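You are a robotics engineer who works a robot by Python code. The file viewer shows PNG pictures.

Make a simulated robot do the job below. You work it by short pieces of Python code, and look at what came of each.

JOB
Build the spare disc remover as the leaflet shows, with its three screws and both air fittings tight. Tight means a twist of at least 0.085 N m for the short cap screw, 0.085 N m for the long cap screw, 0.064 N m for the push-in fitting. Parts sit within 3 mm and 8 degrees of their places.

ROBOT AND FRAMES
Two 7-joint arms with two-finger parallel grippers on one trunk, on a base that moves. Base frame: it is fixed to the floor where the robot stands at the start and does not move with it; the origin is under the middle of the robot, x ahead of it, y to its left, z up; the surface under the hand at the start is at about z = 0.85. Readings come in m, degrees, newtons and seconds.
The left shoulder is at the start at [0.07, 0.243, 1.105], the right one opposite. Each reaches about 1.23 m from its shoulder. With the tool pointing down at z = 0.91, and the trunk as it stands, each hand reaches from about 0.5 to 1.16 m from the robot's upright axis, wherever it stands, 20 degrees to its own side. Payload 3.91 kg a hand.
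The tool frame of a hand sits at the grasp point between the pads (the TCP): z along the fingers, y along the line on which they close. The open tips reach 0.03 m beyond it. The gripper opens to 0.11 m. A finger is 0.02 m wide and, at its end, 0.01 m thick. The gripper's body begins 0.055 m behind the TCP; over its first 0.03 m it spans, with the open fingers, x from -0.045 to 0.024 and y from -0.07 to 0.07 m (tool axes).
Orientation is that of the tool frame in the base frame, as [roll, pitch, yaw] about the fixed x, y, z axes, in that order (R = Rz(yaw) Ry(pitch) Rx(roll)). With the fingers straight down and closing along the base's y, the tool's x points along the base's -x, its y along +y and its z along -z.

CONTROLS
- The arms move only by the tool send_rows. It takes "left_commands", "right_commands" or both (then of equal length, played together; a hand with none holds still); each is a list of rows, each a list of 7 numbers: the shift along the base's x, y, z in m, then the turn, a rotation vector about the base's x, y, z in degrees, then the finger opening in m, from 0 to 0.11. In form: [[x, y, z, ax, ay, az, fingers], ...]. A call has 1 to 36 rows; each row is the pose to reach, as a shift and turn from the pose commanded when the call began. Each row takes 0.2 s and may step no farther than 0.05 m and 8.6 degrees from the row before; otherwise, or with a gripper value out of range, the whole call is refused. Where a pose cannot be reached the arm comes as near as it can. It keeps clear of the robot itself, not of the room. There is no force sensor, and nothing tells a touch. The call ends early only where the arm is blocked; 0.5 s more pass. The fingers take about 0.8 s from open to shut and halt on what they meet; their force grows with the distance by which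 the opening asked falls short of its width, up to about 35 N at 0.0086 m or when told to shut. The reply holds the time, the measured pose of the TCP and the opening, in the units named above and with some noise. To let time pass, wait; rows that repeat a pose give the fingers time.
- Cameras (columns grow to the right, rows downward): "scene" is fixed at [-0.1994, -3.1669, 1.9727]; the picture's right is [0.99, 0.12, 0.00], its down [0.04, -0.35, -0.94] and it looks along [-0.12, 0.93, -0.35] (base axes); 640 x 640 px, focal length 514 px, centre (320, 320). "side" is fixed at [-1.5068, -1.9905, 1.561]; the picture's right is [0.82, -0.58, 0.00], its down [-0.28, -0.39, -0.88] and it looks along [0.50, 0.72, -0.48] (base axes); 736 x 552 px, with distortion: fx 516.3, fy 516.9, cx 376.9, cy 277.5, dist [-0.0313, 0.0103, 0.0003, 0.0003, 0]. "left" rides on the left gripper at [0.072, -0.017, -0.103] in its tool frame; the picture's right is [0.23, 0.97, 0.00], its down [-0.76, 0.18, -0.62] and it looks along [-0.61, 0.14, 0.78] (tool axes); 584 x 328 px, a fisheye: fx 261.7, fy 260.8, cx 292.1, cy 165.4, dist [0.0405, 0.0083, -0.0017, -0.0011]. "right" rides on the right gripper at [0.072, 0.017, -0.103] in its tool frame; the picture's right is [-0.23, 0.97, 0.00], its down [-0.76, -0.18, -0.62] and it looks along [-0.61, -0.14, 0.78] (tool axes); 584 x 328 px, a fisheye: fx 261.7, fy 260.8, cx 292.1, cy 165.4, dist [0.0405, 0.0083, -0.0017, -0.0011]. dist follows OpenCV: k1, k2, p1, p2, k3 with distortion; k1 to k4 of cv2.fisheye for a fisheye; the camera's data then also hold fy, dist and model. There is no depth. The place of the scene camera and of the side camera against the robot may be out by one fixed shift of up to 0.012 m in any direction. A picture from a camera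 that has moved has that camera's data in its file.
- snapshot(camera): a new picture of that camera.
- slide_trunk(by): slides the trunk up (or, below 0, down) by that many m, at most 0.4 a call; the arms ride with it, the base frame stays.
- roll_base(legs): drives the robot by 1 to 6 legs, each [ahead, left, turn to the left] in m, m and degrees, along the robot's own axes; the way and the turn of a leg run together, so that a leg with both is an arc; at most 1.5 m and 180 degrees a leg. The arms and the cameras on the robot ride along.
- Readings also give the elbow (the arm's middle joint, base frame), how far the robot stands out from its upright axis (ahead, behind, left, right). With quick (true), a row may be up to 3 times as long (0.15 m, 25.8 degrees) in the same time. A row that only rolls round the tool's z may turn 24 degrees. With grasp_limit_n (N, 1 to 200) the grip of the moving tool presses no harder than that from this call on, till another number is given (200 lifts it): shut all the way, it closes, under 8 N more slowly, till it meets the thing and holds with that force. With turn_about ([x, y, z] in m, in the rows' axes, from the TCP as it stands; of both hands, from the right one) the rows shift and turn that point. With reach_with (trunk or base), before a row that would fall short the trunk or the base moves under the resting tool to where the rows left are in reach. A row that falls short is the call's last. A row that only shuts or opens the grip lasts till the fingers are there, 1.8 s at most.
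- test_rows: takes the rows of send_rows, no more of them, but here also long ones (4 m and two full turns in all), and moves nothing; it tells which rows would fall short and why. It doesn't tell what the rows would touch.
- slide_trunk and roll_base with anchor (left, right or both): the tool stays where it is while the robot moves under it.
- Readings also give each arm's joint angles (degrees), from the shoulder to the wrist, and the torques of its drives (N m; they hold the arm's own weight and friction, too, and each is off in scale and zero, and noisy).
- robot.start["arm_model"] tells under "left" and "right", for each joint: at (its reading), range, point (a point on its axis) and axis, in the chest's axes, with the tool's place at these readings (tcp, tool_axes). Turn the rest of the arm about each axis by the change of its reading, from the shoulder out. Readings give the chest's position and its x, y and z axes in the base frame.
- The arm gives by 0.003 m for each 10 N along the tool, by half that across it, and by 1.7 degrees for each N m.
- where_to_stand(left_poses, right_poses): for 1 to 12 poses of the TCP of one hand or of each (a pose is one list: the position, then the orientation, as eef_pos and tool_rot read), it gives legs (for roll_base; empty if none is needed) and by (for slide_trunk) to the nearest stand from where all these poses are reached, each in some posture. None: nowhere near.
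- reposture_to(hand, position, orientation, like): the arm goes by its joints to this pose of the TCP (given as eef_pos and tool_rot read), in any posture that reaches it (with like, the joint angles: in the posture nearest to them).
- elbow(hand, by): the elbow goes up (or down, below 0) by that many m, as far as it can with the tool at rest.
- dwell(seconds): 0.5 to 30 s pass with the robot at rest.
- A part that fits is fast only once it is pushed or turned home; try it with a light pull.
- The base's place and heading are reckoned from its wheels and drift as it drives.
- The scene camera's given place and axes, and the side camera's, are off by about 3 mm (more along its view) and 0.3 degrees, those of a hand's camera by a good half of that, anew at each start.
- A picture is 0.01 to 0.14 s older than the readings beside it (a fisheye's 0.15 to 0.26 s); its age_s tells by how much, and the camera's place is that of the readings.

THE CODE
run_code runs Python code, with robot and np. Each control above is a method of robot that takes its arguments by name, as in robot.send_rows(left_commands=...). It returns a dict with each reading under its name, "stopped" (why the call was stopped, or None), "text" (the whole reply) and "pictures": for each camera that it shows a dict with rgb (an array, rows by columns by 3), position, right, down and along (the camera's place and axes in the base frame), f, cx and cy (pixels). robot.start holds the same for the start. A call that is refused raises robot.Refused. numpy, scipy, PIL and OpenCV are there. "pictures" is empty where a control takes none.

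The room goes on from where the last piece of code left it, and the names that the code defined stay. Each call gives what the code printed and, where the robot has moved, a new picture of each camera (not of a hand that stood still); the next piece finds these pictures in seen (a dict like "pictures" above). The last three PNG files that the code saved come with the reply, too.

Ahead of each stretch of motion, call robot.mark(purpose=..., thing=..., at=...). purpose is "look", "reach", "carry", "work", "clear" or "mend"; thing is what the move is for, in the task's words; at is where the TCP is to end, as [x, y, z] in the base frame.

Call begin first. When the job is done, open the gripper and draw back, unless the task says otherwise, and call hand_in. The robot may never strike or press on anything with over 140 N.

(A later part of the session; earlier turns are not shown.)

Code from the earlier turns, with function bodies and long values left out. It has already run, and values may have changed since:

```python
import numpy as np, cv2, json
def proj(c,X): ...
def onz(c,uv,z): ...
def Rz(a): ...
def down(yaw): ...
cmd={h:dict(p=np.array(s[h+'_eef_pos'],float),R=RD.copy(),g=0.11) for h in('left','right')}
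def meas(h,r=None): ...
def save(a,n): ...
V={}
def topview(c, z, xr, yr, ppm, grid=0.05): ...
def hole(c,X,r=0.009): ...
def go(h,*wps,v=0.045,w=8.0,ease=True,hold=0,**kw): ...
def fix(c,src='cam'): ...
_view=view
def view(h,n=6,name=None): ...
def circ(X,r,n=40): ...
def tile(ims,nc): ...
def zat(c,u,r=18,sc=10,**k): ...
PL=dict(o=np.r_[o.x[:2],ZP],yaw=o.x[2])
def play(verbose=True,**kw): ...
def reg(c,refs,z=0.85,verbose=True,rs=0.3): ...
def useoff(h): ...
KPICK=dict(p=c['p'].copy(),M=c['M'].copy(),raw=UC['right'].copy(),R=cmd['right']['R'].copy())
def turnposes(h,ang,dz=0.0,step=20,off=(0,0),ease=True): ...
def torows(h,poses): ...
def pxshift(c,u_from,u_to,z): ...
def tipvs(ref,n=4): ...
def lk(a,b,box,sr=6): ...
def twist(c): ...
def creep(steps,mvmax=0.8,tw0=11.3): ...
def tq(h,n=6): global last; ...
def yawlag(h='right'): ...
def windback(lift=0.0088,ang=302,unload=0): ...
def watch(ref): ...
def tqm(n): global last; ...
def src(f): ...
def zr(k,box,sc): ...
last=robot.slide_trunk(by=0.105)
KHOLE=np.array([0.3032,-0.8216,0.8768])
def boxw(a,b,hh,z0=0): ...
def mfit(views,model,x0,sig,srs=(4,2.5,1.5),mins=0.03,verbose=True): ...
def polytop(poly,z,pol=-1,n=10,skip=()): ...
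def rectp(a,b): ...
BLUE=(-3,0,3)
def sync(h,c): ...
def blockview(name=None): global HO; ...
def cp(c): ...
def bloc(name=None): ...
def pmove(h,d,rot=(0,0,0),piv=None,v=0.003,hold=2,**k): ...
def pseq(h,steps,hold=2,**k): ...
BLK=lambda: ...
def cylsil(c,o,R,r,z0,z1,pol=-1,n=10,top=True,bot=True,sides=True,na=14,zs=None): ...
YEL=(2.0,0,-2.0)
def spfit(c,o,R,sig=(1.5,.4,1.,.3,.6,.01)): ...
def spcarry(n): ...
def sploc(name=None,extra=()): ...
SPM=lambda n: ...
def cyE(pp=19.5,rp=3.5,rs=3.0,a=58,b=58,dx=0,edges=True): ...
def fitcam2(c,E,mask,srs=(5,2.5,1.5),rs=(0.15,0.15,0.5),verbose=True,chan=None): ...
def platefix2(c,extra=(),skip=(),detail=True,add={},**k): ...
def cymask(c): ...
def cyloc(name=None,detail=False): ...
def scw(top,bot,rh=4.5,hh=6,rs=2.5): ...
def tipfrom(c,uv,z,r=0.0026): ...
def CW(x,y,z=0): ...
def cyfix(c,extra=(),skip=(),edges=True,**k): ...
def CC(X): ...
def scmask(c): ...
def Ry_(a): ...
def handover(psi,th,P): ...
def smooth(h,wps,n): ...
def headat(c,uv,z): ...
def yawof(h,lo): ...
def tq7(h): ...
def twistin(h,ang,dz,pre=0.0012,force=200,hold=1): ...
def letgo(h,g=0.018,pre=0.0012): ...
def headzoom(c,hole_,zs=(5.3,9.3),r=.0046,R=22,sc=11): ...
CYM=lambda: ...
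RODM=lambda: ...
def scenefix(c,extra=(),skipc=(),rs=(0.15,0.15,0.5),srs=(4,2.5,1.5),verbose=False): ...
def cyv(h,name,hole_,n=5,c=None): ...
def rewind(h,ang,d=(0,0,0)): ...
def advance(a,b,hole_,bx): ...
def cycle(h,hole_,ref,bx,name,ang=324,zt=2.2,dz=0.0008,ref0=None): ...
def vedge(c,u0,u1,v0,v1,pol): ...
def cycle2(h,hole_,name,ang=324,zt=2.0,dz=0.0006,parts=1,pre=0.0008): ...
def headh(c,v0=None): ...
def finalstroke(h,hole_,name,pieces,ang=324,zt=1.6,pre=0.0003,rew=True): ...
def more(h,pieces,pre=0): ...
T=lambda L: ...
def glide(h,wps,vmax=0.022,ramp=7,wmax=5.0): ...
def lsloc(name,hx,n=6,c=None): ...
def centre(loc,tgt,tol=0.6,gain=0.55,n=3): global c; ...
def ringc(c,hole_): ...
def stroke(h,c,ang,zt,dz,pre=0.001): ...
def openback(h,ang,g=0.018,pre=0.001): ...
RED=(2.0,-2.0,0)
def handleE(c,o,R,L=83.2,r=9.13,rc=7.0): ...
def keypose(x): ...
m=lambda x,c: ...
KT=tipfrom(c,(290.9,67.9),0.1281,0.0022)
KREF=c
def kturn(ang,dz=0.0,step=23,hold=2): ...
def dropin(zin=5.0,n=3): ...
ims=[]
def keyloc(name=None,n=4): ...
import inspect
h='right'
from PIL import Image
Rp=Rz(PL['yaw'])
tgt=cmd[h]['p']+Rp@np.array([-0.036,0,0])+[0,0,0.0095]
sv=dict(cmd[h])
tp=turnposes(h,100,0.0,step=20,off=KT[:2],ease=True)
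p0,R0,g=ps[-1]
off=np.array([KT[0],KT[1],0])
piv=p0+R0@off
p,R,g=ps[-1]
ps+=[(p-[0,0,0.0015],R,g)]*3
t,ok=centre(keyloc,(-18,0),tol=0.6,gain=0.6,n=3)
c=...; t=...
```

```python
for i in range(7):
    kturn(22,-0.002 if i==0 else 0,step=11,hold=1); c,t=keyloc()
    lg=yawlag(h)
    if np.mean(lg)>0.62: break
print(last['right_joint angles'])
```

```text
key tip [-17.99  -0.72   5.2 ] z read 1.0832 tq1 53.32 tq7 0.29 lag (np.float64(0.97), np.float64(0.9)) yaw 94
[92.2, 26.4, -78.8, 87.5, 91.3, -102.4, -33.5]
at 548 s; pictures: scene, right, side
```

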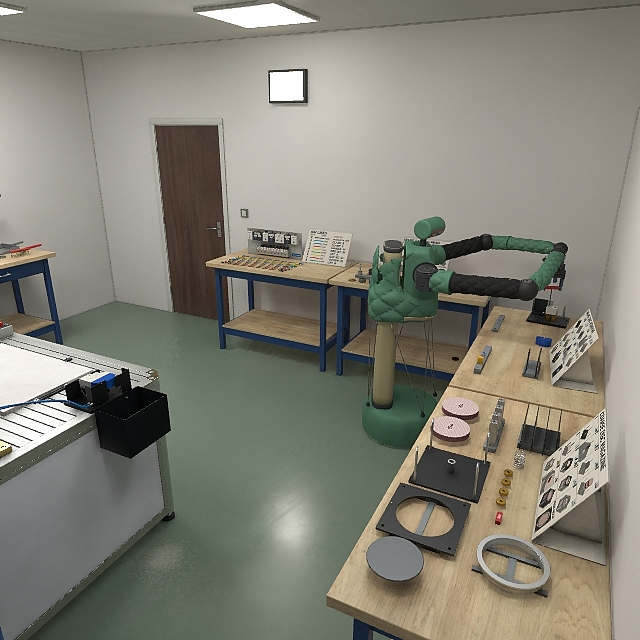

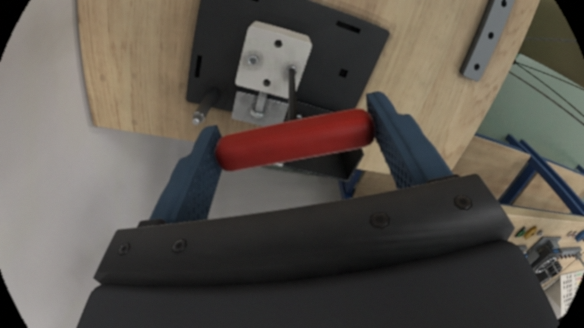

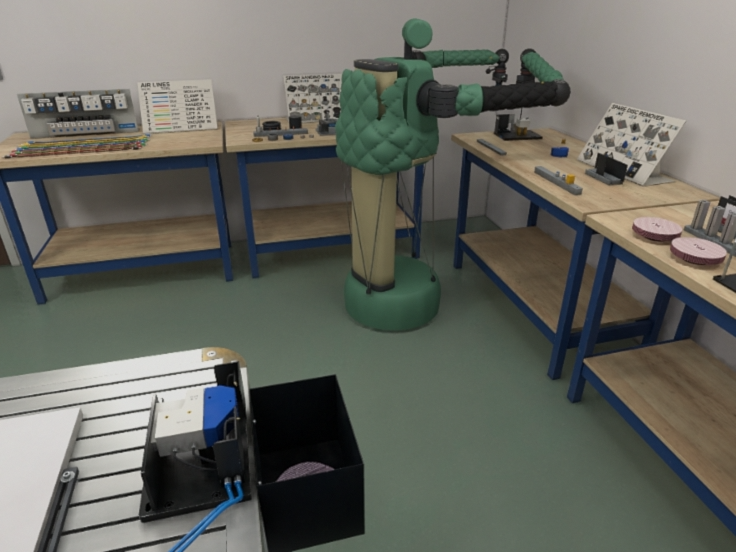

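```python
tqm(2)
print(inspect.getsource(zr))
for k in ['l1','l2','l3']:
    print(k,V[k]['p'],V[k]['rgb'].shape)
ims=[zr(k,(0,0,584,328),2) for k in ['l1','l2','l3']]
for i,im in enumerate(ims): save(im,'l%d.png'%i) if not isinstance(im,Image.Image) else im.save('l%d.png'%i)
```

```text
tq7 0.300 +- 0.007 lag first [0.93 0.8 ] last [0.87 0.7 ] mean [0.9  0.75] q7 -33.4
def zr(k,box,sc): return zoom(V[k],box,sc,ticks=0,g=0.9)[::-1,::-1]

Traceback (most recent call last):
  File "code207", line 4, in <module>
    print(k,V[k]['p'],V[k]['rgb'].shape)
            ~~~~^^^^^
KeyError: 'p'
at 549 s; pictures: scene, side
```

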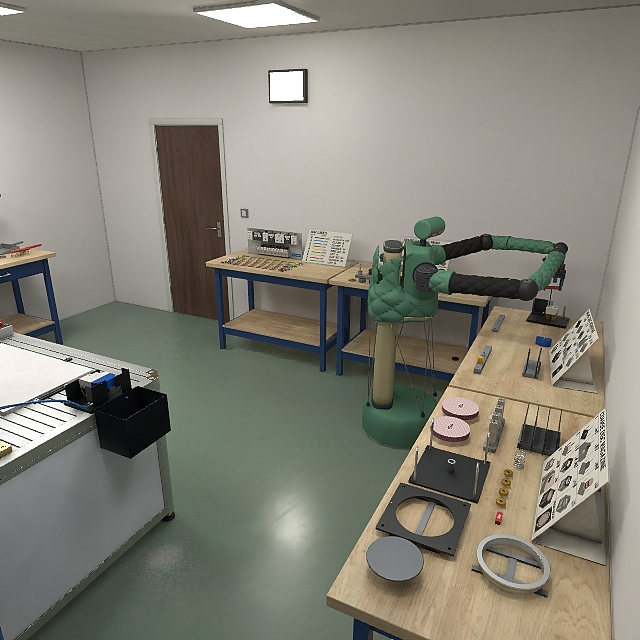

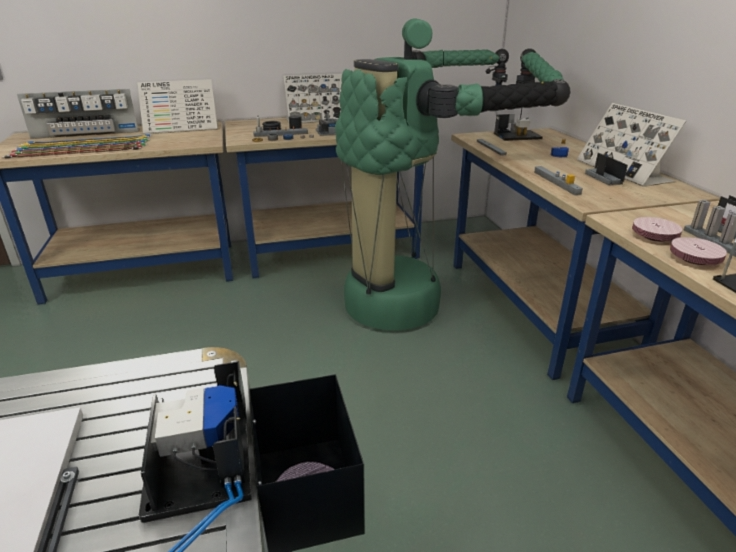

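```python
for i,k in enumerate(['l1','l2','l3']):
    save(zr(k,(0,0,584,328),2),'l%d.png'%i)
```

```text
at 549 s; pictures: l0.png, l1.png, l2.png
```

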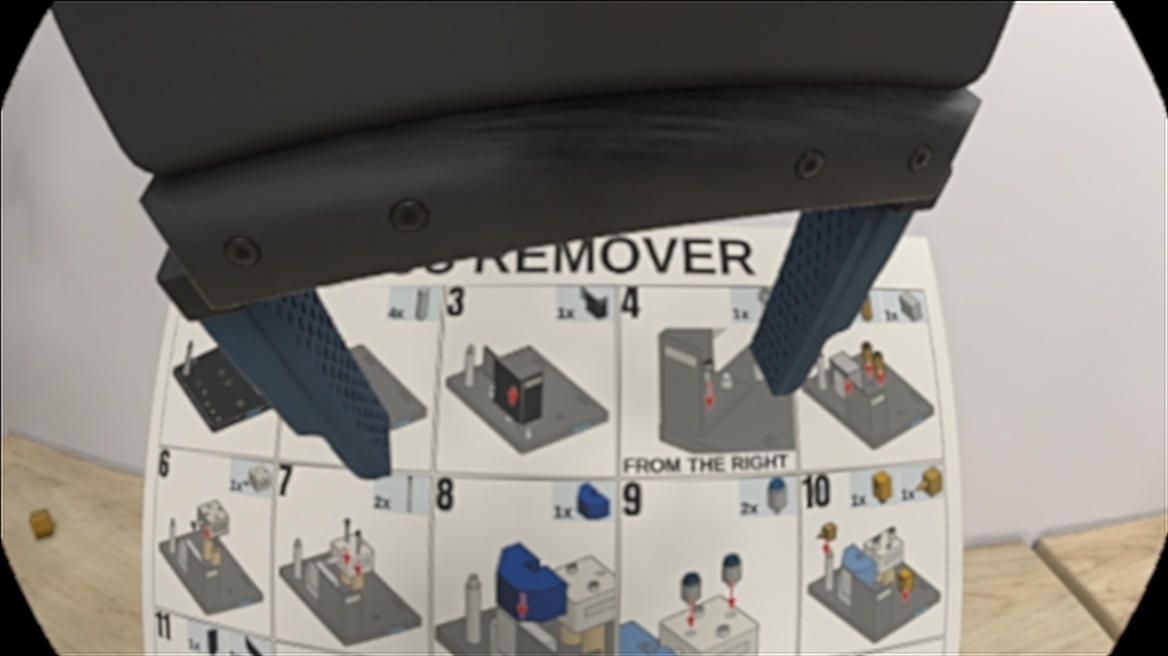

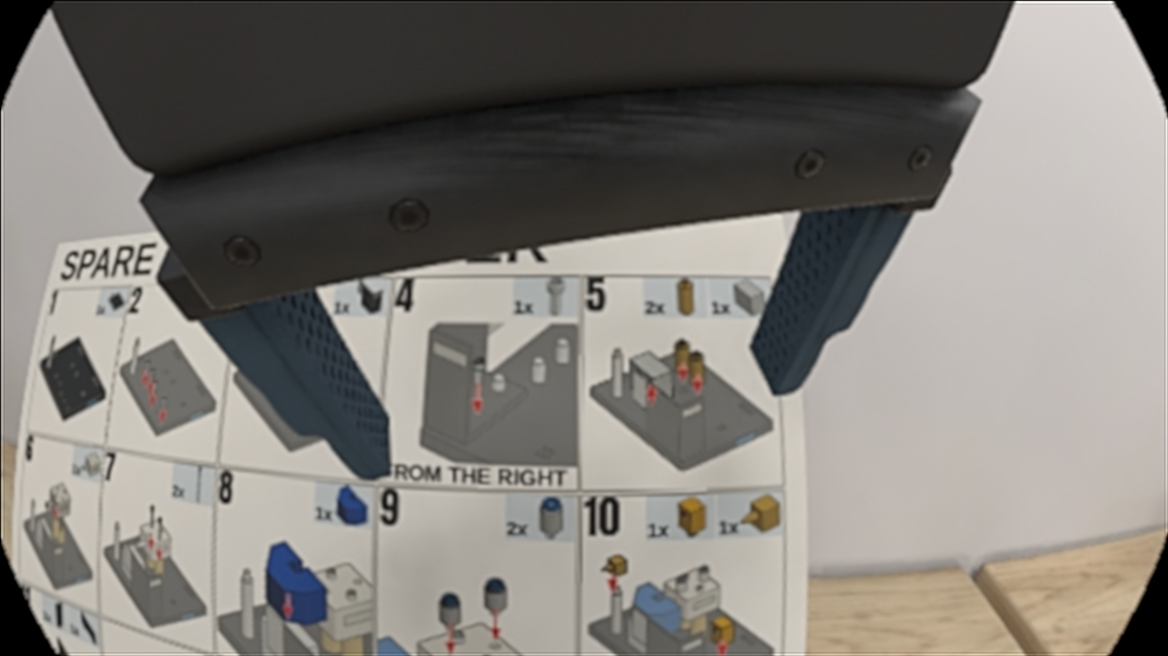

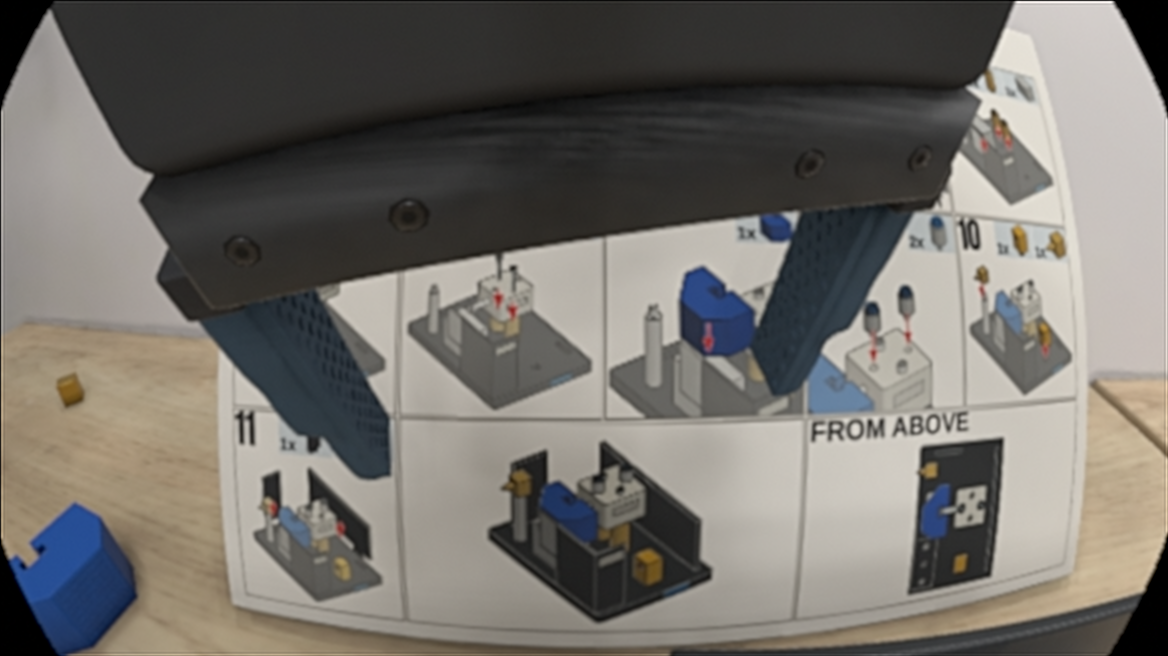

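```python
import linecache
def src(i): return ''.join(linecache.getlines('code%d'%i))
hits=[i for i in range(0,215) if 'KHOLE' in src(i)]
print(hits)
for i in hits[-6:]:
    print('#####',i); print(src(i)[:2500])
```

```text
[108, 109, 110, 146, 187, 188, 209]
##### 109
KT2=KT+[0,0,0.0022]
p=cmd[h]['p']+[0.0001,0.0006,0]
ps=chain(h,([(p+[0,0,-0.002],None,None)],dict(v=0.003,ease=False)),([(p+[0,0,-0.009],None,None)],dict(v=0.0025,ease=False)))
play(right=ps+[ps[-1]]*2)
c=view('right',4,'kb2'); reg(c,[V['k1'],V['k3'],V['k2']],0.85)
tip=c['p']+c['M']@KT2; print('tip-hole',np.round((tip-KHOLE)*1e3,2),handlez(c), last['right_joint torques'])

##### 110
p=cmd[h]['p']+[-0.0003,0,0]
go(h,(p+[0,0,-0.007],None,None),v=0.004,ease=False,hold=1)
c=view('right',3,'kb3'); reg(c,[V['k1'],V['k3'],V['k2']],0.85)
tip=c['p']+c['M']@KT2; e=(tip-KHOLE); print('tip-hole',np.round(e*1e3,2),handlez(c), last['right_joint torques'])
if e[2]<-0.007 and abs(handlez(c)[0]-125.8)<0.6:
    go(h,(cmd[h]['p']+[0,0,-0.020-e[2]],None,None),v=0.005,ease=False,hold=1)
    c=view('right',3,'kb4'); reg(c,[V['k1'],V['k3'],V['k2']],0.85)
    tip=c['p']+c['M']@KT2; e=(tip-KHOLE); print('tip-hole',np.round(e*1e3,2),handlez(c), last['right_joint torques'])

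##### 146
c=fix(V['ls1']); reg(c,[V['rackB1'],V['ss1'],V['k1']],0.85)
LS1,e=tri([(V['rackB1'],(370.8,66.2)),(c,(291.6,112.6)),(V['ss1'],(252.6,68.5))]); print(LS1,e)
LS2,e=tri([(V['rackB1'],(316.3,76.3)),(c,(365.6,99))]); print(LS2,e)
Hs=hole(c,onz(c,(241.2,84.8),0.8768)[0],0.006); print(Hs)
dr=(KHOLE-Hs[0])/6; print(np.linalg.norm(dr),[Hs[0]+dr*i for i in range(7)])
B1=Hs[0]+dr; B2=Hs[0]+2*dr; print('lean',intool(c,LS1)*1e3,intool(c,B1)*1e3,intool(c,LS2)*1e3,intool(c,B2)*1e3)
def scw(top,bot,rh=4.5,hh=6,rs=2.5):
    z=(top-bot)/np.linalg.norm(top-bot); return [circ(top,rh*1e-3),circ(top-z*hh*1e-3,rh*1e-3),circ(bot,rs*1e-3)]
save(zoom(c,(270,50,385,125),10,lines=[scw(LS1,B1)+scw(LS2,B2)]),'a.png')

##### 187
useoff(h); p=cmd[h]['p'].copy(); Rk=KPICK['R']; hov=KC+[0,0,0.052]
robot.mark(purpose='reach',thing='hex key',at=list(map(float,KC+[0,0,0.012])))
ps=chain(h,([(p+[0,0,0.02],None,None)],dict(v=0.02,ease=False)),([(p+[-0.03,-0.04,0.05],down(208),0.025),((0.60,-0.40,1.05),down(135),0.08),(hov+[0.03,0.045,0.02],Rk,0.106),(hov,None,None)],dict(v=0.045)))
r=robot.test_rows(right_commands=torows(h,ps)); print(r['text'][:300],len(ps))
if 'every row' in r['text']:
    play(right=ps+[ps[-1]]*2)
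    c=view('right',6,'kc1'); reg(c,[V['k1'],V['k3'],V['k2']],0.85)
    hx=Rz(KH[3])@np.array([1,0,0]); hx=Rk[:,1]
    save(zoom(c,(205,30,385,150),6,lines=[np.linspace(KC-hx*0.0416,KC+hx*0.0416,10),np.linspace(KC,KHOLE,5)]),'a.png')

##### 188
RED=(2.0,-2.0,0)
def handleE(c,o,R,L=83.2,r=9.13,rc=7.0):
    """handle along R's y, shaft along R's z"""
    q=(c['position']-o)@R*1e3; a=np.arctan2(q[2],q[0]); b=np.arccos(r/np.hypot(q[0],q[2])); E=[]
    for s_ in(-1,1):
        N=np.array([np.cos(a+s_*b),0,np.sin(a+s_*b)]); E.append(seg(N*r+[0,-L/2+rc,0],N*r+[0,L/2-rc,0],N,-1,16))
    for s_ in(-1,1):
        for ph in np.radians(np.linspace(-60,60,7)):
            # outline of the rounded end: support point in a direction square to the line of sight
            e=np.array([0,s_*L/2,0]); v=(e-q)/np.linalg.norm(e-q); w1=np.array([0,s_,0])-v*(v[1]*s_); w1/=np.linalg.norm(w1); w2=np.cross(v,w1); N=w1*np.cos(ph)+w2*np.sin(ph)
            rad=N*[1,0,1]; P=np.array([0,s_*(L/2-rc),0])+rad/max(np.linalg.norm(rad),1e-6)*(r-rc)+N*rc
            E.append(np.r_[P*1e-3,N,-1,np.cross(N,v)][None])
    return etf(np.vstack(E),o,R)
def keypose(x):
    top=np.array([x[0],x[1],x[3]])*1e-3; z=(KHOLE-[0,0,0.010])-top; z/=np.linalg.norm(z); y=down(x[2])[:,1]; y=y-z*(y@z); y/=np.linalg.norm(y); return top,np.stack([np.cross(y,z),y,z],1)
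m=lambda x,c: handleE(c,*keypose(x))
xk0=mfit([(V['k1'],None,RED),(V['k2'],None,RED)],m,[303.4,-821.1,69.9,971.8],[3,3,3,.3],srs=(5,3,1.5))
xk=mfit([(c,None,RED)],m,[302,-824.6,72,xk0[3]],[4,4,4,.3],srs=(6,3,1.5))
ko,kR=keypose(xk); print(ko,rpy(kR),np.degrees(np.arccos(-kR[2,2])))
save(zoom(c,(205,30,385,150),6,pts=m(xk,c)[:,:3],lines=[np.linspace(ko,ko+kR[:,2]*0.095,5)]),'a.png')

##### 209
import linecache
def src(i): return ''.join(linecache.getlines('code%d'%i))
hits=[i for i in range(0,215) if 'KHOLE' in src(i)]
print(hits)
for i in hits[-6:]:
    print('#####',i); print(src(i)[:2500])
at 549 s; pictures: none, as the robot has not moved
```

```python
useoff(h); print(cmd[h]['p'])
Rk=KPICK['R']; tp=KHOLE+[0,0,0.007]-Rk@KT
robot.mark(purpose='carry',thing='hex key (back to its rack)',at=list(map(float,tp-[0,0,0.027])))
ps=turnposes(h,2.5,0.002,step=5,off=KT[:2],ease=False)
p,R,g=ps[-1]; ps+=[(p+[0,0,0.005],R,g),(p+[0,0,0.012],R,g)]
play(right=ps,verbose=False); p=cmd[h]['p'].copy()
ps=glide(h,[(p+[-0.005,-0.01,0.018],None,None),((0.45,-0.60,1.10),down(76),None),(tp+[0.008,0.012,0.035],Rk,None),(tp+[0,0,0.012],None,None),(tp,None,None)],0.034,6,wmax=7)
r=robot.test_rows(right_commands=torows(h,ps[::2])); print(r['text'][:300],len(ps),last['chest position'])
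if 'every row' in r['text']:
    play(right=ps+[ps[-1]]*(2 if len(ps)<=34 else 1))
    c=view('right',6,'kd1'); reg(c,[V['k1'],V['k3'],V['k2']],0.85)
    tip=c['p']+c['M']@KT; print('tip-hole',np.round((tip-KHOLE)*1e3,2),'handle px',lk(KREF,c,(250,122,335,160)))
    Hh,dd=hole(c,KHOLE,0.006); print(Hh,dd)
    save(zat(c,KHOLE,30,12,lines=[circ(KHOLE,0.003),circ(tip,0.0022)]),'a.png')
```

```text
[ 0.8497 -0.0393  1.0805]
every row is in reach 36 [0.0145, 0.0019, 1.1504]
right pos [ 0.3022 -0.8218  1.012 ] err mm [-0.3 -0.6  0.1] rot err [0.1 0.1 0.3] open 0.084 q [90.4, 122.9, -84.1, 115.3, 92.4, -95.3, -77.7] t 559.8
cam-tool [ 0.3023 -0.8213  1.0118] vs reading mm [ 0.1  0.5 -0.2] vs cmd [-0.2 -0.1 -0.1] rot [ 0.11 -0.05  0.32]
reg [-0.64  1.94  0.62 -0.02  0.    0.09] sd [0.02 0.04 0.03] n 480 rms 0.63 tool [ 0.3016 -0.8193  1.0123] true-raw [ 359.6 -656.4 1060.2]
tip-hole [-0.83  2.1   7.45] handle px (array([ 4.0206, -1.7953]), np.float32(0.5592778))
[ 0.3038 -0.819   0.8768] 0.00729530074568073
at 560 s; pictures: scene, right, side, a.png
```

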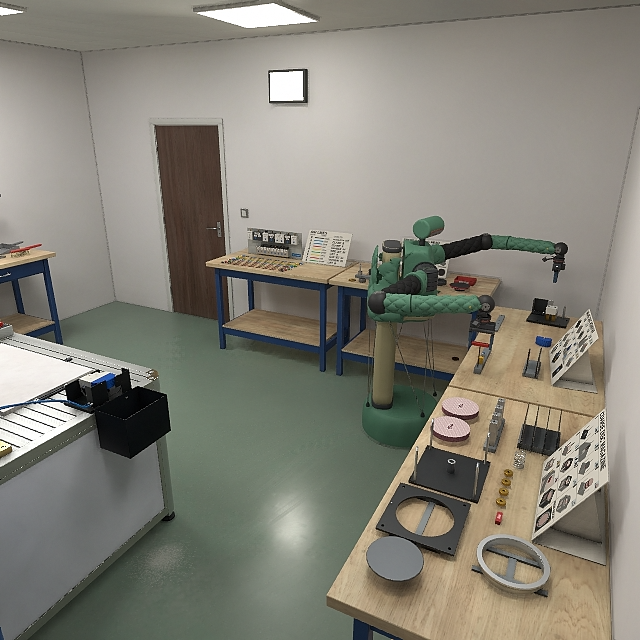

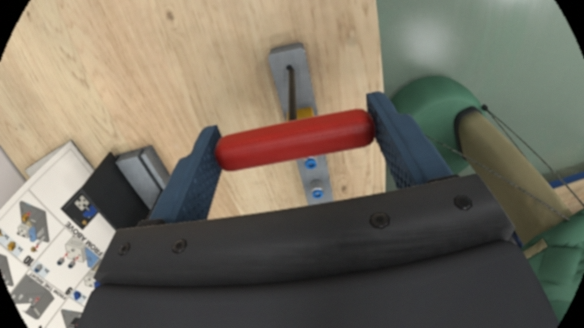

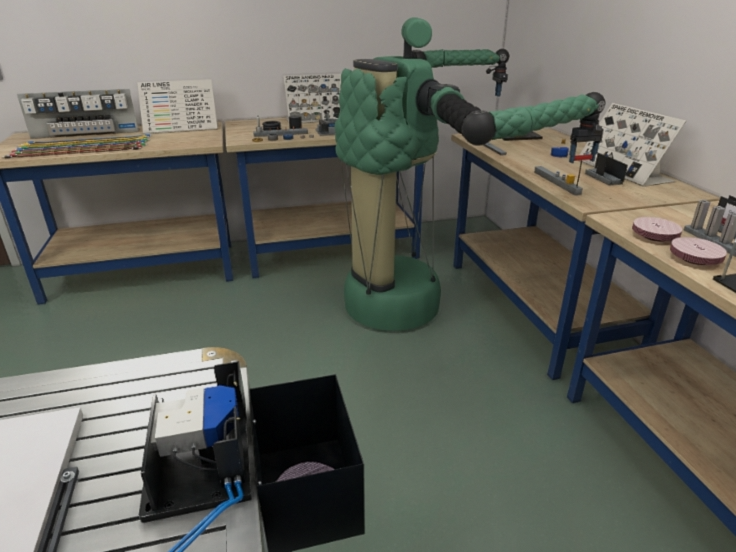

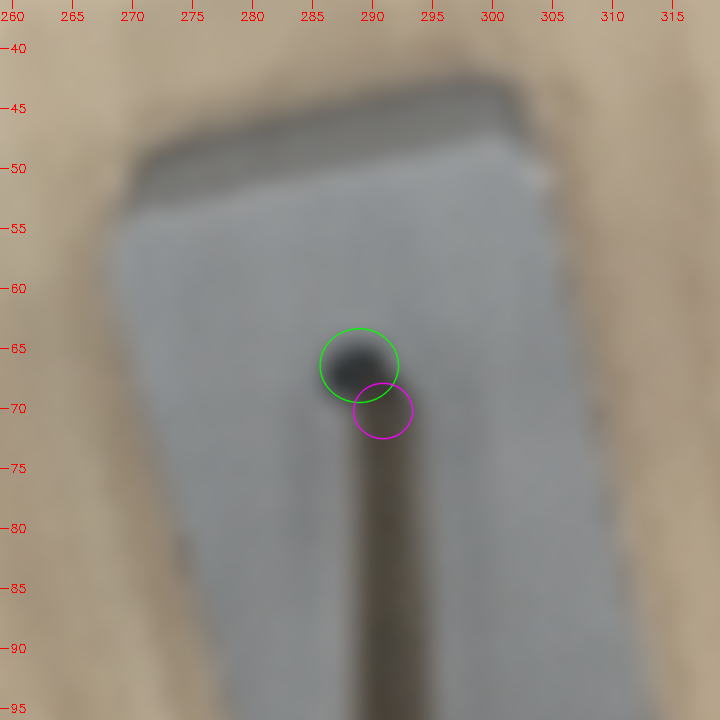

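```python
KH2=KHOLE+[0.0002,0.0004,0]
def ktip(name):
    c=_view('right',4,name); fix(c); reg(c,[V['k1'],V['k3'],V['k2']],0.85,verbose=False); tip=c['p']+c['M']@KT; e=tip-KH2; print('tip-hole',np.round(e*1e3,2),'tq',last['right_joint torques'][:2]); return c,e
e=tip-KH2
go(h,(cmd[h]['p']+[-e[0]*0.8,-e[1]*0.8,0.0022-e[2]],None,None),v=0.003,ease=False,hold=2,verbose=False)
c,e=ktip('kd2')
if np.hypot(e[0],e[1])>0.0007:
    go(h,(cmd[h]['p']+[-e[0]*0.6,-e[1]*0.6,0],None,None),v=0.003,ease=False,hold=2,verbose=False); c,e=ktip('kd2')
if np.hypot(e[0],e[1])<0.0009:
    go(h,(cmd[h]['p']+[-e[0]*0.4,-e[1]*0.4,-0.006-e[2]],None,None),v=0.0025,ease=False,hold=2,verbose=False); c,e=ktip('kd3')
save(tile([zat(V['kd2'],KHOLE,20,12,lines=[circ(KHOLE,0.003)]),zat(c,KHOLE,20,12,lines=[circ(KHOLE,0.003)])],2),'a.png')
```

```text
tip-hole [0.06 1.54 4.06] tq [-9.63, -0.63]
tip-hole [-0.01 -0.88  1.73] tq [-7.69, 0.22]
tip-hole [ 0.06 -0.88 -5.51] tq [-8.24, -0.66]
at 563 s; pictures: scene, right, side, a.png
```

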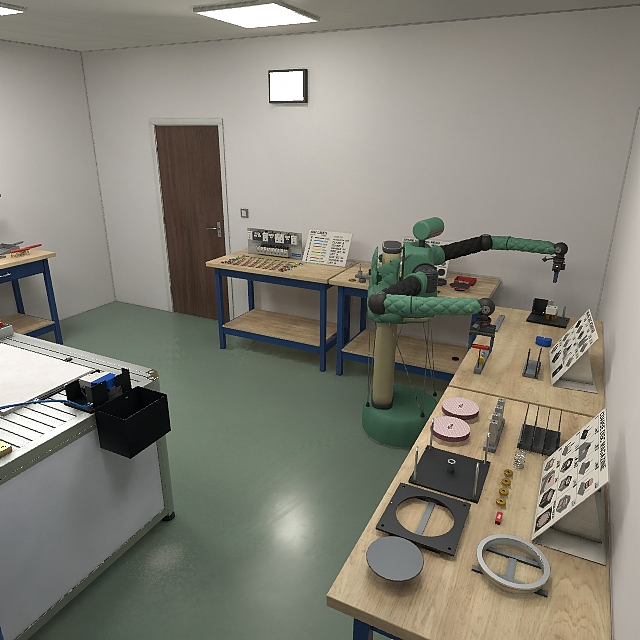

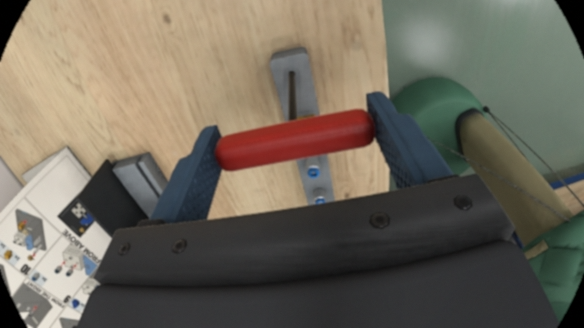

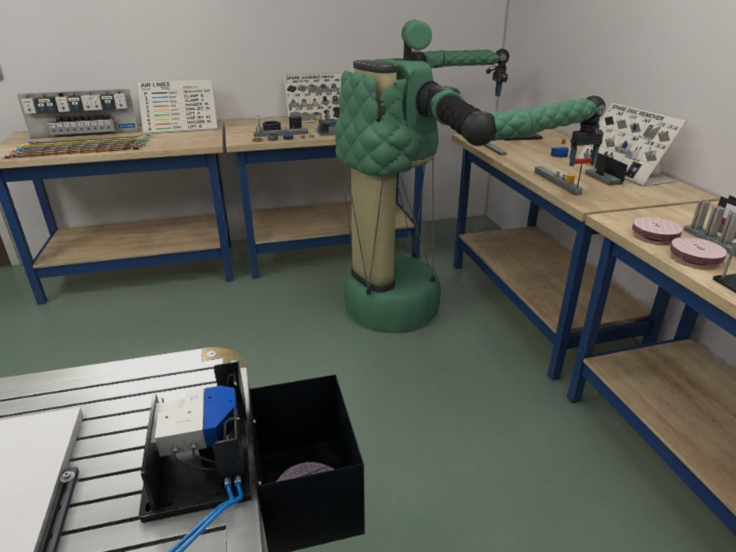

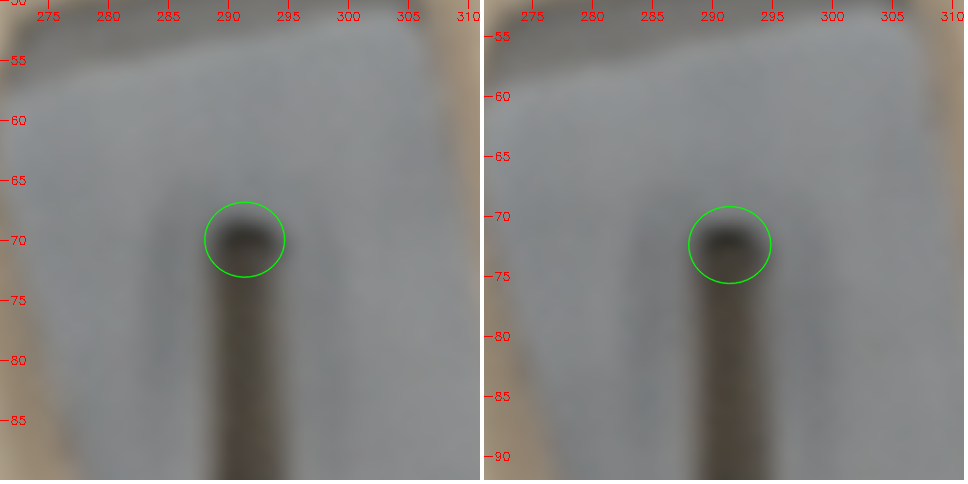

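```python
go(h,(cmd[h]['p']+[0,0.0003,-0.020-e[2]],None,None),v=0.005,ease=False,hold=1,verbose=False); c,e=ktip('kd4')
if e[2]<-0.018:
    robot.mark(purpose='clear',thing='hex key',at=list(map(float,cmd[h]['p']+[0,0,0.05])))
    go(h,(None,None,0.104),hold=1,verbose=False)
    c=view('right',4,'kd5'); reg(c,[V['k1'],V['k3'],V['k2']],0.85)
print([ (k,np.round(V[k].get('p',V[k]['tp'] if 'tp' in V[k] else np.zeros(3)),2).tolist()) for k in V])
```

```text
tip-hole [  0.    -0.94 -17.13] tq [-7.58, 1.6]
[('l1', [0.0, 0.0, 0.0]), ('l2', [0.0, 0.0, 0.0]), ('l3', [0.0, 0.0, 0.0]), ('L0', [0.0, 0.0, 0.0]), ('plate1', [0.81, 0.01, 1.0]), ('r1', [0.56, -0.66, 1.09]), ('rackB1', [0.36, -0.66, 1.06]), ('plate1b', [0.81, 0.01, 1.0]), ('rackA1', [0.59, -0.06, 0.98]), ('rackA2', [0.59, -0.0, 0.93]), ('rackA3', [0.59, -0.0, 0.9]), ('rackA4', [0.59, -0.0, 0.9]), ('d4a', [0.91, 0.01, 0.92]), ('d4b', [0.91, 0.01, 0.91]), ('d4c', [0.91, 0.01, 0.91]), ('d4d', [0.91, 0.01, 0.9]), ('d4e', [0.91, 0.01, 0.9]), ('bk1', [0.81, -0.2, 0.99]), ('bk2', [0.8, -0.22, 0.95]), ('bk3', [0.8, -0.22, 0.95]), ('bk4', [0.83, 0.08, 0.99]), ('Lpark1', [0.93, 0.29, 0.96]), ('ss1', [0.39, -0.56, 0.97]), ('ss2', [0.4, -0.56, 0.91]), ('ss3', [0.4, -0.56, 0.91]), ('ss4', [0.41, -0.53, 0.97]), ('ss5', [0.82, 0.06, 0.92]), ('ss6', [0.83, 0.06, 0.9]), ('ss7', [0.82, 0.05, 0.95]), ('k1', [0.31, -0.81, 1.04]), ('k2', [0.3, -0.82, 0.99]), ('k3', [0.3, -0.82, 0.99]), ('k4', [0.35, -0.8, 1.07]), ('k5', [0.83, 0.06, 1.02]), ('k8', [0.82, 0.06, 1.02]), ('k9', [0.83, 0.06, 1.03]), ('k10', [0.82, 0.06, 1.02]), ('k11', [0.83, 0.06, 1.02]), ('k12', [0.83, 0.06, 1.02]), ('k13', [0.83, 0.06, 1.02]), ('k14', [0.83, 0.06, 1.02]), ('k15', [0.83, 0.06, 1.02]), ('ss_now', [0.83, 0.06, 1.02]), ('ss_left', [0.93, 0.29, 0.96]), ('ov1', [0.83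, 0.06, 1.13]), ('ov1L', [0.93, 0.29, 1.07]), ('kb1', [0.3, -0.82, 1.02]), ('kb2', [0.3, -0.82, 1.02]), ('kb3', [0.3, -0.82, 1.01]), ('kb4', [0.3, -0.82, 1.0]), ('kb5', [0.3, -0.82, 1.0]), ('bl1', [0.64, -0.49, 0.96]), ('bl2', [0.63, -0.49, 0.91]), ('bl3', [0.63, -0.49, 0.91]), ('bl4', [0.9, 0.01, 0.95]), ('bl4L', [0.93, 0.29, 1.07]), ('bl5', [0.9, 0.01, 0.94]), ('bl6', [0.9, 0.01, 0.93]), ('bl7', [0.9, 0.01, 0.92]), ('sp1', [0.52, -0.19, 0.96]), ('sp2', [0.52, -0.19, 0.92]), ('sp3', [0.52, -0.19, 0.92]), ('bl5r', [0.9, 0.01, 0.92]), ('sp4', [0.88, -0.05, 0.93]), ('sp5', [0.88, -0.05, 0.93]), ('sp6', [0.88, -0.05, 0.92]), ('sp7', [0.88, -0.05, 0.92]), ('sp8', [0.88, -0.05, 0.92]), ('sp9', [0.5, -0.24, 0.95]), ('sp10', [0.5, -0.23, 0.92]), ('sp11', [0.85, -0.04, 0.93]), ('sp12', [0.85, -0.04, 0.93]), ('sp13', [0.85, -0.04, 0.92]), ('sp14', [0.85, -0.04, 0.92]), ('sp15', [0.85, -0.04, 0.92]), ('cy1', [0.61, -0.32, 0.94]), ('cy2', [0.61, -0.31, 0.89]), ('cy3', [0.87, -0.05, 0.97]), ('cy4', [0.86, -0.05, 0.96]), ('cy5', [0.86, -0.05, 0.96]), ('cy6', [0.86, -0.05, 0.96]), ('cy7', [0.86, -0.05, 0.96]), ('cy7L', [0.93, 0.29, 1.07]), ('cy8', [0.86, -0.05, 0.95]), ('ls1', [0.38, -0.6, 1.0]), ('ls2', [0.39, -0.6, 0.98]), ('ls3', [0.38, -0.6, 0.98]), ('ls4', [0.38, -0.6, 1.02]), ('ls5', [0.88, -0.06, 1.08]), ('cyTop', [0.88, -0.06, 1.08]), ('f1', [0.51, -0.44, 0.96]), ('f2', [0.52, -0.43, 0.88]), ('f3', [0.52, -0.43, 0.88]), ('f4', [0.52, -0.43, 0.88]), ('f5', [0.52, -0.43, 0.9]), ('f6', [0.56, -0.29, 0.98]), ('f7', [0.58, -0.23, 1.06]), ('f7r', [0.56, -0.29, 0.98]), ('f8', [0.57, -0.25, 1.02]), ('f8r', [0.56, -0.29, 0.98]), ('f9', [0.57, -0.25, 1.02]), ('f10', [0.57, -0.25, 1.02]), ('f10r', [0.56, -0.29, 0.98]), ('lt1', [0.37, -0.64, 1.0]), ('f11', [0.57, -0.25, 1.02]), ('lu1', [0.85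, -0.04, 1.07]), ('lu2', [0.85, -0.04, 1.06]), ('lu3', [0.85, -0.04, 1.05]), ('lu4', [0.85, -0.04, 1.01]), ('lu5', [0.85, -0.04, 0.98]), ('lu6', [0.85, -0.04, 0.98]), ('lv1', [0.85, -0.04, 0.98]), ('lv2', [0.85, -0.04, 0.98]), ('lv3', [0.85, -0.04, 0.98]), ('lv4a', [0.85, -0.04, 0.98]), ('lv4', [0.85, -0.04, 0.98]), ('lv5a', [0.85, -0.04, 0.98]), ('lv5', [0.85, -0.04, 0.98]), ('lv6a', [0.85, -0.04, 0.98]), ('lv6', [0.85, -0.04, 0.98]), ('lv7a', [0.85, -0.04, 0.98]), ('lv7', [0.85, -0.04, 0.98]), ('Lpark2', [0.95, 0.24, 1.06]), ('lt2', [0.37, -0.64, 1.0]), ('lt3', [0.37, -0.64, 0.96]), ('lt4', [0.37, -0.64, 0.96]), ('lt5', [0.37, -0.64, 1.01]), ('lt6', [0.62, -0.36, 1.06]), ('lt7', [0.88, -0.05, 1.07]), ('lt8', [0.88, -0.06, 1.06]), ('lt9', [0.88, -0.05, 1.05]), ('lt10', [0.88, -0.06, 1.01]), ('lt11', [0.88, -0.05, 0.98]), ('lt12', [0.88, -0.05, 0.98]), ('lw0', [0.88, -0.05, 0.98]), ('lw1', [0.88, -0.06, 0.98]), ('lw2', [0.88, -0.06, 0.98]), ('lw3', [0.88, -0.05, 0.98]), ('lw4', [0.88, -0.06, 0.98]), ('kc1', [0.3, -0.82, 1.02]), ('kc2', [0.3, -0.82, 0.98]), ('kc3', [0.3, -0.83, 0.98]), ('kc4', [0.88, -0.05, 1.09]), ('kc5', [0.88, -0.06, 1.08]), ('kc6', [0.88, -0.05, 1.08]), ('kc6L', [0.95, 0.24, 1.06]), ('kd1', [0.3, -0.82, 1.01]), ('kd2', [0.3, -0.82, 1.01]), ('kd3', [0.3, -0.82, 1.0]), ('kd4', [0.3, -0.82, 0.99])]
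at 564 s; pictures: scene, right, side
```

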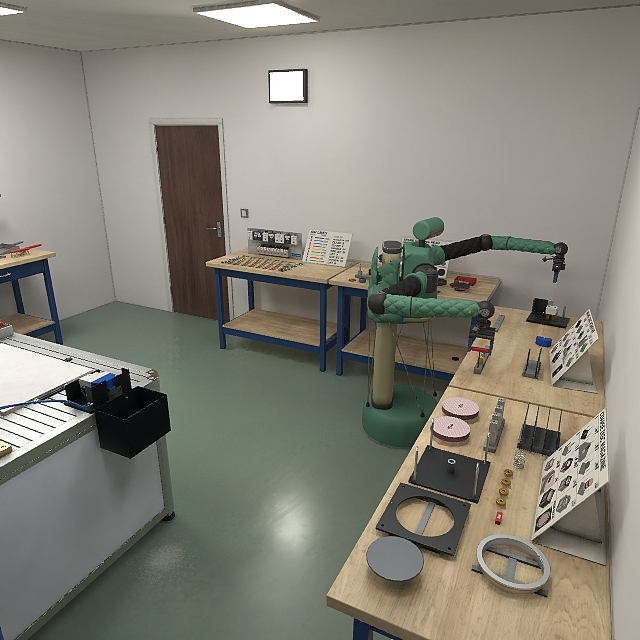

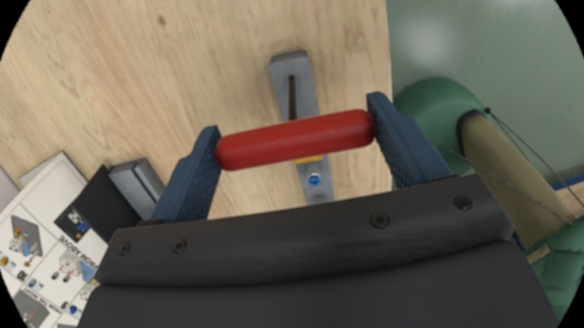

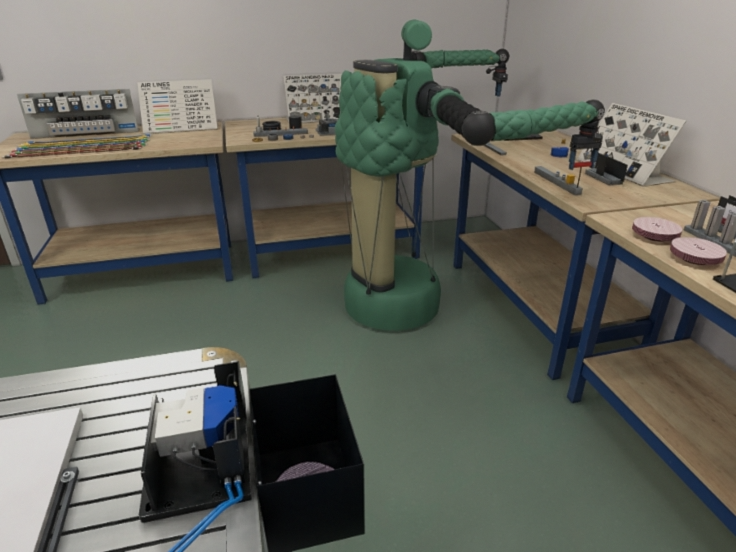

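```python
J0=np.array([0.715,-0.425,0.88])
L=[]
for k,c in V.items():
    try:
        if 'position' not in c: continue
        u=proj(c,J0)[0]; d=np.linalg.norm(c['position']-J0)
        if 10<u[0]<574 and 5<u[1]<320 and (J0-c['position'])@c['along']>0.02:
            px=np.asarray(c['rgb'])[int(u[1]),int(u[0])]
            if px[2]>px[0]*1.6 and px[2]>px[1]*1.4: L.append((round(d,3),k,np.round(u).tolist(),c.get('reg')))
    except Exception as ex: pass
L.sort(); print(L)
ims=[]
for d,k,u,_ in L[:9]:
    r=int(0.065/d*262*1.15); ims.append(zat(V[k],u,r,200/r,ticks=20)); cv2.putText(ims[-1],k,(300,390),0,0.8,(255,0,0),2)
save(tile(ims,3),'a.png')
save(tile([zr('l3',(215,150,290,225),7),zr('l3',(70,20,135,115),6),zr('l3',(220,10,345,115),5),zr('l1',(270,0,370,90),6)],2),'b.png')
```

```text
[(np.float64(0.315), 'l3', [559.0, 35.0], None), (np.float64(0.434), 'r1', [476.0, 73.0], None), (np.float64(0.457), 'sp14', [12.0, 217.0], None), (np.float64(0.458), 'sp15', [13.0, 218.0], None), (np.float64(0.459), 'sp13', [13.0, 215.0], None), (np.float64(0.461), 'sp11', [18.0, 209.0], None), (np.float64(0.462), 'sp12', [17.0, 210.0], None), (np.float64(0.471), 'rackA1', [74.0, 214.0], None), (np.float64(0.475), 'lv1', [27.0, 171.0], None), (np.float64(0.475), 'lv7', [24.0, 171.0], None), (np.float64(0.476), 'lv3', [26.0, 170.0], None), (np.float64(0.476), 'lv5', [26.0, 173.0], None), (np.float64(0.476), 'lv6', [25.0, 171.0], None), (np.float64(0.477), 'lv4', [26.0, 173.0], None), (np.float64(0.493), 'rackA3', [29.0, 253.0], None), (np.float64(0.493), 'rackA4', [29.0, 254.0], None), (np.float64(0.504), 'rackA2', [40.0, 237.0], None), (np.float64(0.538), 'rackB1', [511.0, 174.0], None), (np.float64(0.591), 'k5', [515.0, 215.0], None), (np.float64(0.616), 'ov1', [27.0, 81.0], None)]
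at 564 s; pictures: a.png, b.png
```

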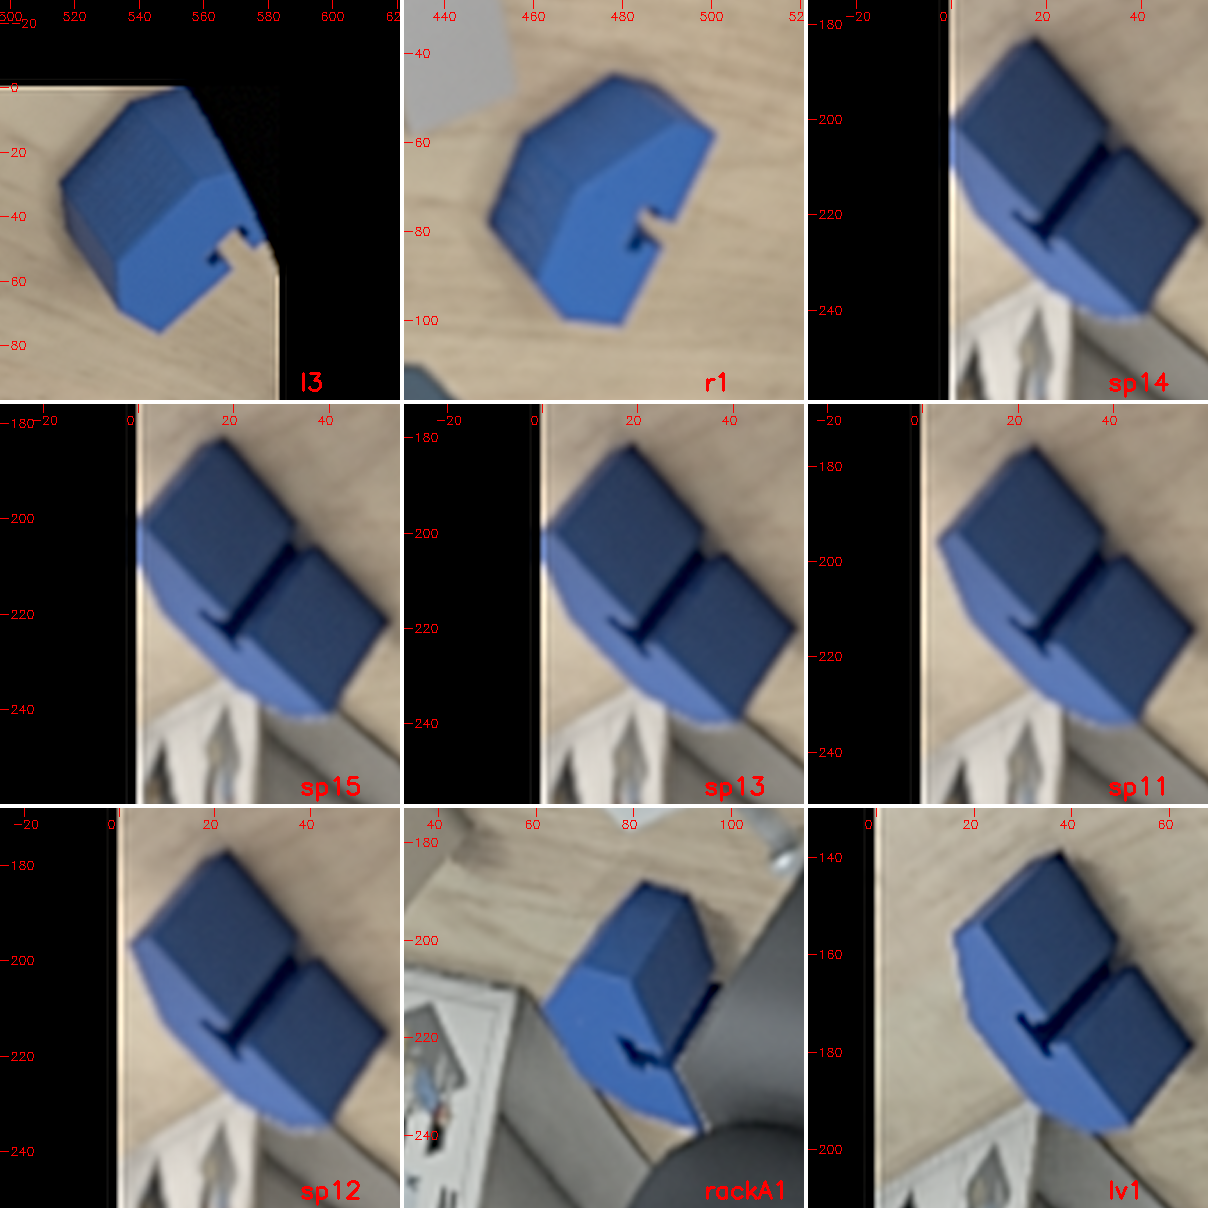

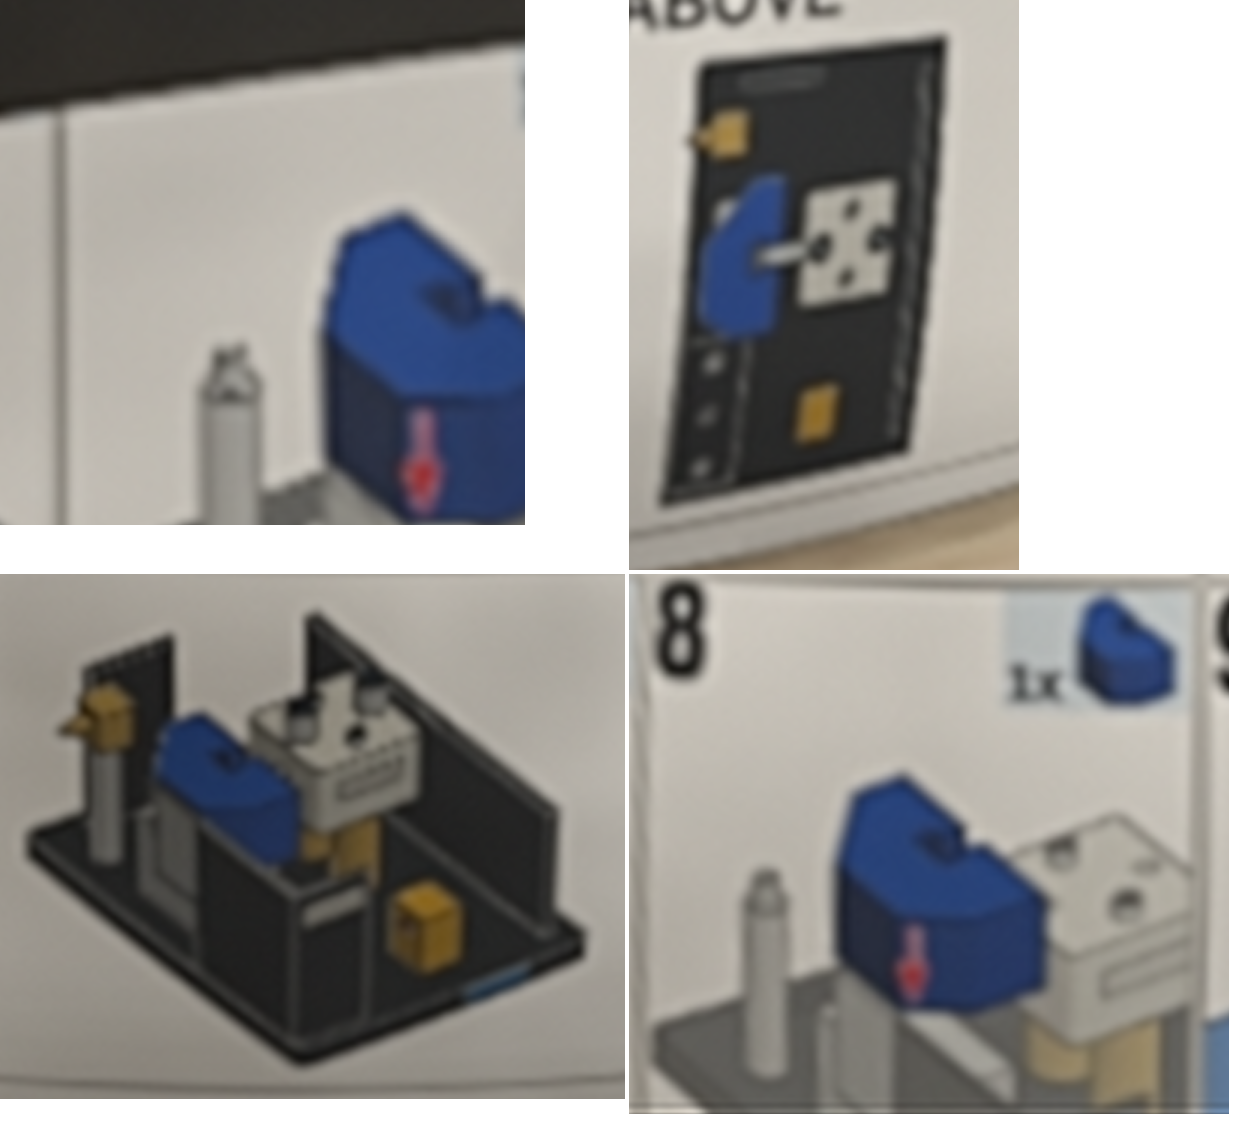

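```python
print(BLUE,YEL,RED)
c=V['r1']; print('raw' in c, c.get('reg'))
for H in (0.036,0.040,0.044):
    print(H,np.round(onz(c,[(469.5,70),(461.5,90)],0.8495+H)[:,:2]*1e3,1).tolist(),np.round(onz(c,[(457.5,58),(450,77)],0.8495)[:,:2]*1e3,1).tolist())
```

```text
(-3, 0, 3) (2.0, 0, -2.0) (2.0, -2.0, 0)
True None
0.036 [[702.3, -440.5], [734.4, -453.1]] [[701.9, -439.9], [733.2, -453.8]]
0.04 [[699.2, -443.1], [730.8, -455.5]] [[701.9, -439.9], [733.2, -453.8]]
0.044 [[696.1, -445.6], [727.3, -457.9]] [[701.9, -439.9], [733.2, -453.8]]
at 564 s; pictures: none, as the robot has not moved
```

```python
c=V['r1']; zt=0.8495+0.0365
px=[(501,58),(488,56.5),(469.5,70),(461.5,90),(467.5,100),(479.5,101),(488.5,83),(492,78)]
P=onz(c,px,zt); print(np.round(P[:,:2]*1e3,1))
ex=(P[0]-P[5]); ex/=np.linalg.norm(ex); ey=np.cross([0,0,1],ex); o=(P[6]+P[7])/2
print('yaw',np.degrees(np.arctan2(ex[1],ex[0])),o); print(np.round((P-o)@np.array([ex,ey]).T*1e3,1))
ims=[topview(V[k],zt,(0.66,0.79),(-0.48,-0.36),4000,0.02) for k in ['r1','l3','lv1','rackA1']]
save(tile(ims,2),'a.png')
```

```text
[[ 696.  -384.8]
 [ 687.6 -409.4]
 [ 701.9 -440.8]
 [ 733.9 -453.4]
 [ 757.3 -441.4]
 [ 767.  -417.9]
 [ 735.7 -404.1]
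 [ 728.  -398.3]]
yaw 155.0096100112142 [ 0.7318 -0.4012  0.886 ]
[[ 39.4   0.3]
 [ 36.6  26.1]
 [ 10.3  48.6]
 [-24.   46.5]
 [-40.   25.7]
 [-38.9   0.3]
 [ -4.7   1. ]
 [  4.7  -1. ]]
at 564 s; pictures: a.png
```

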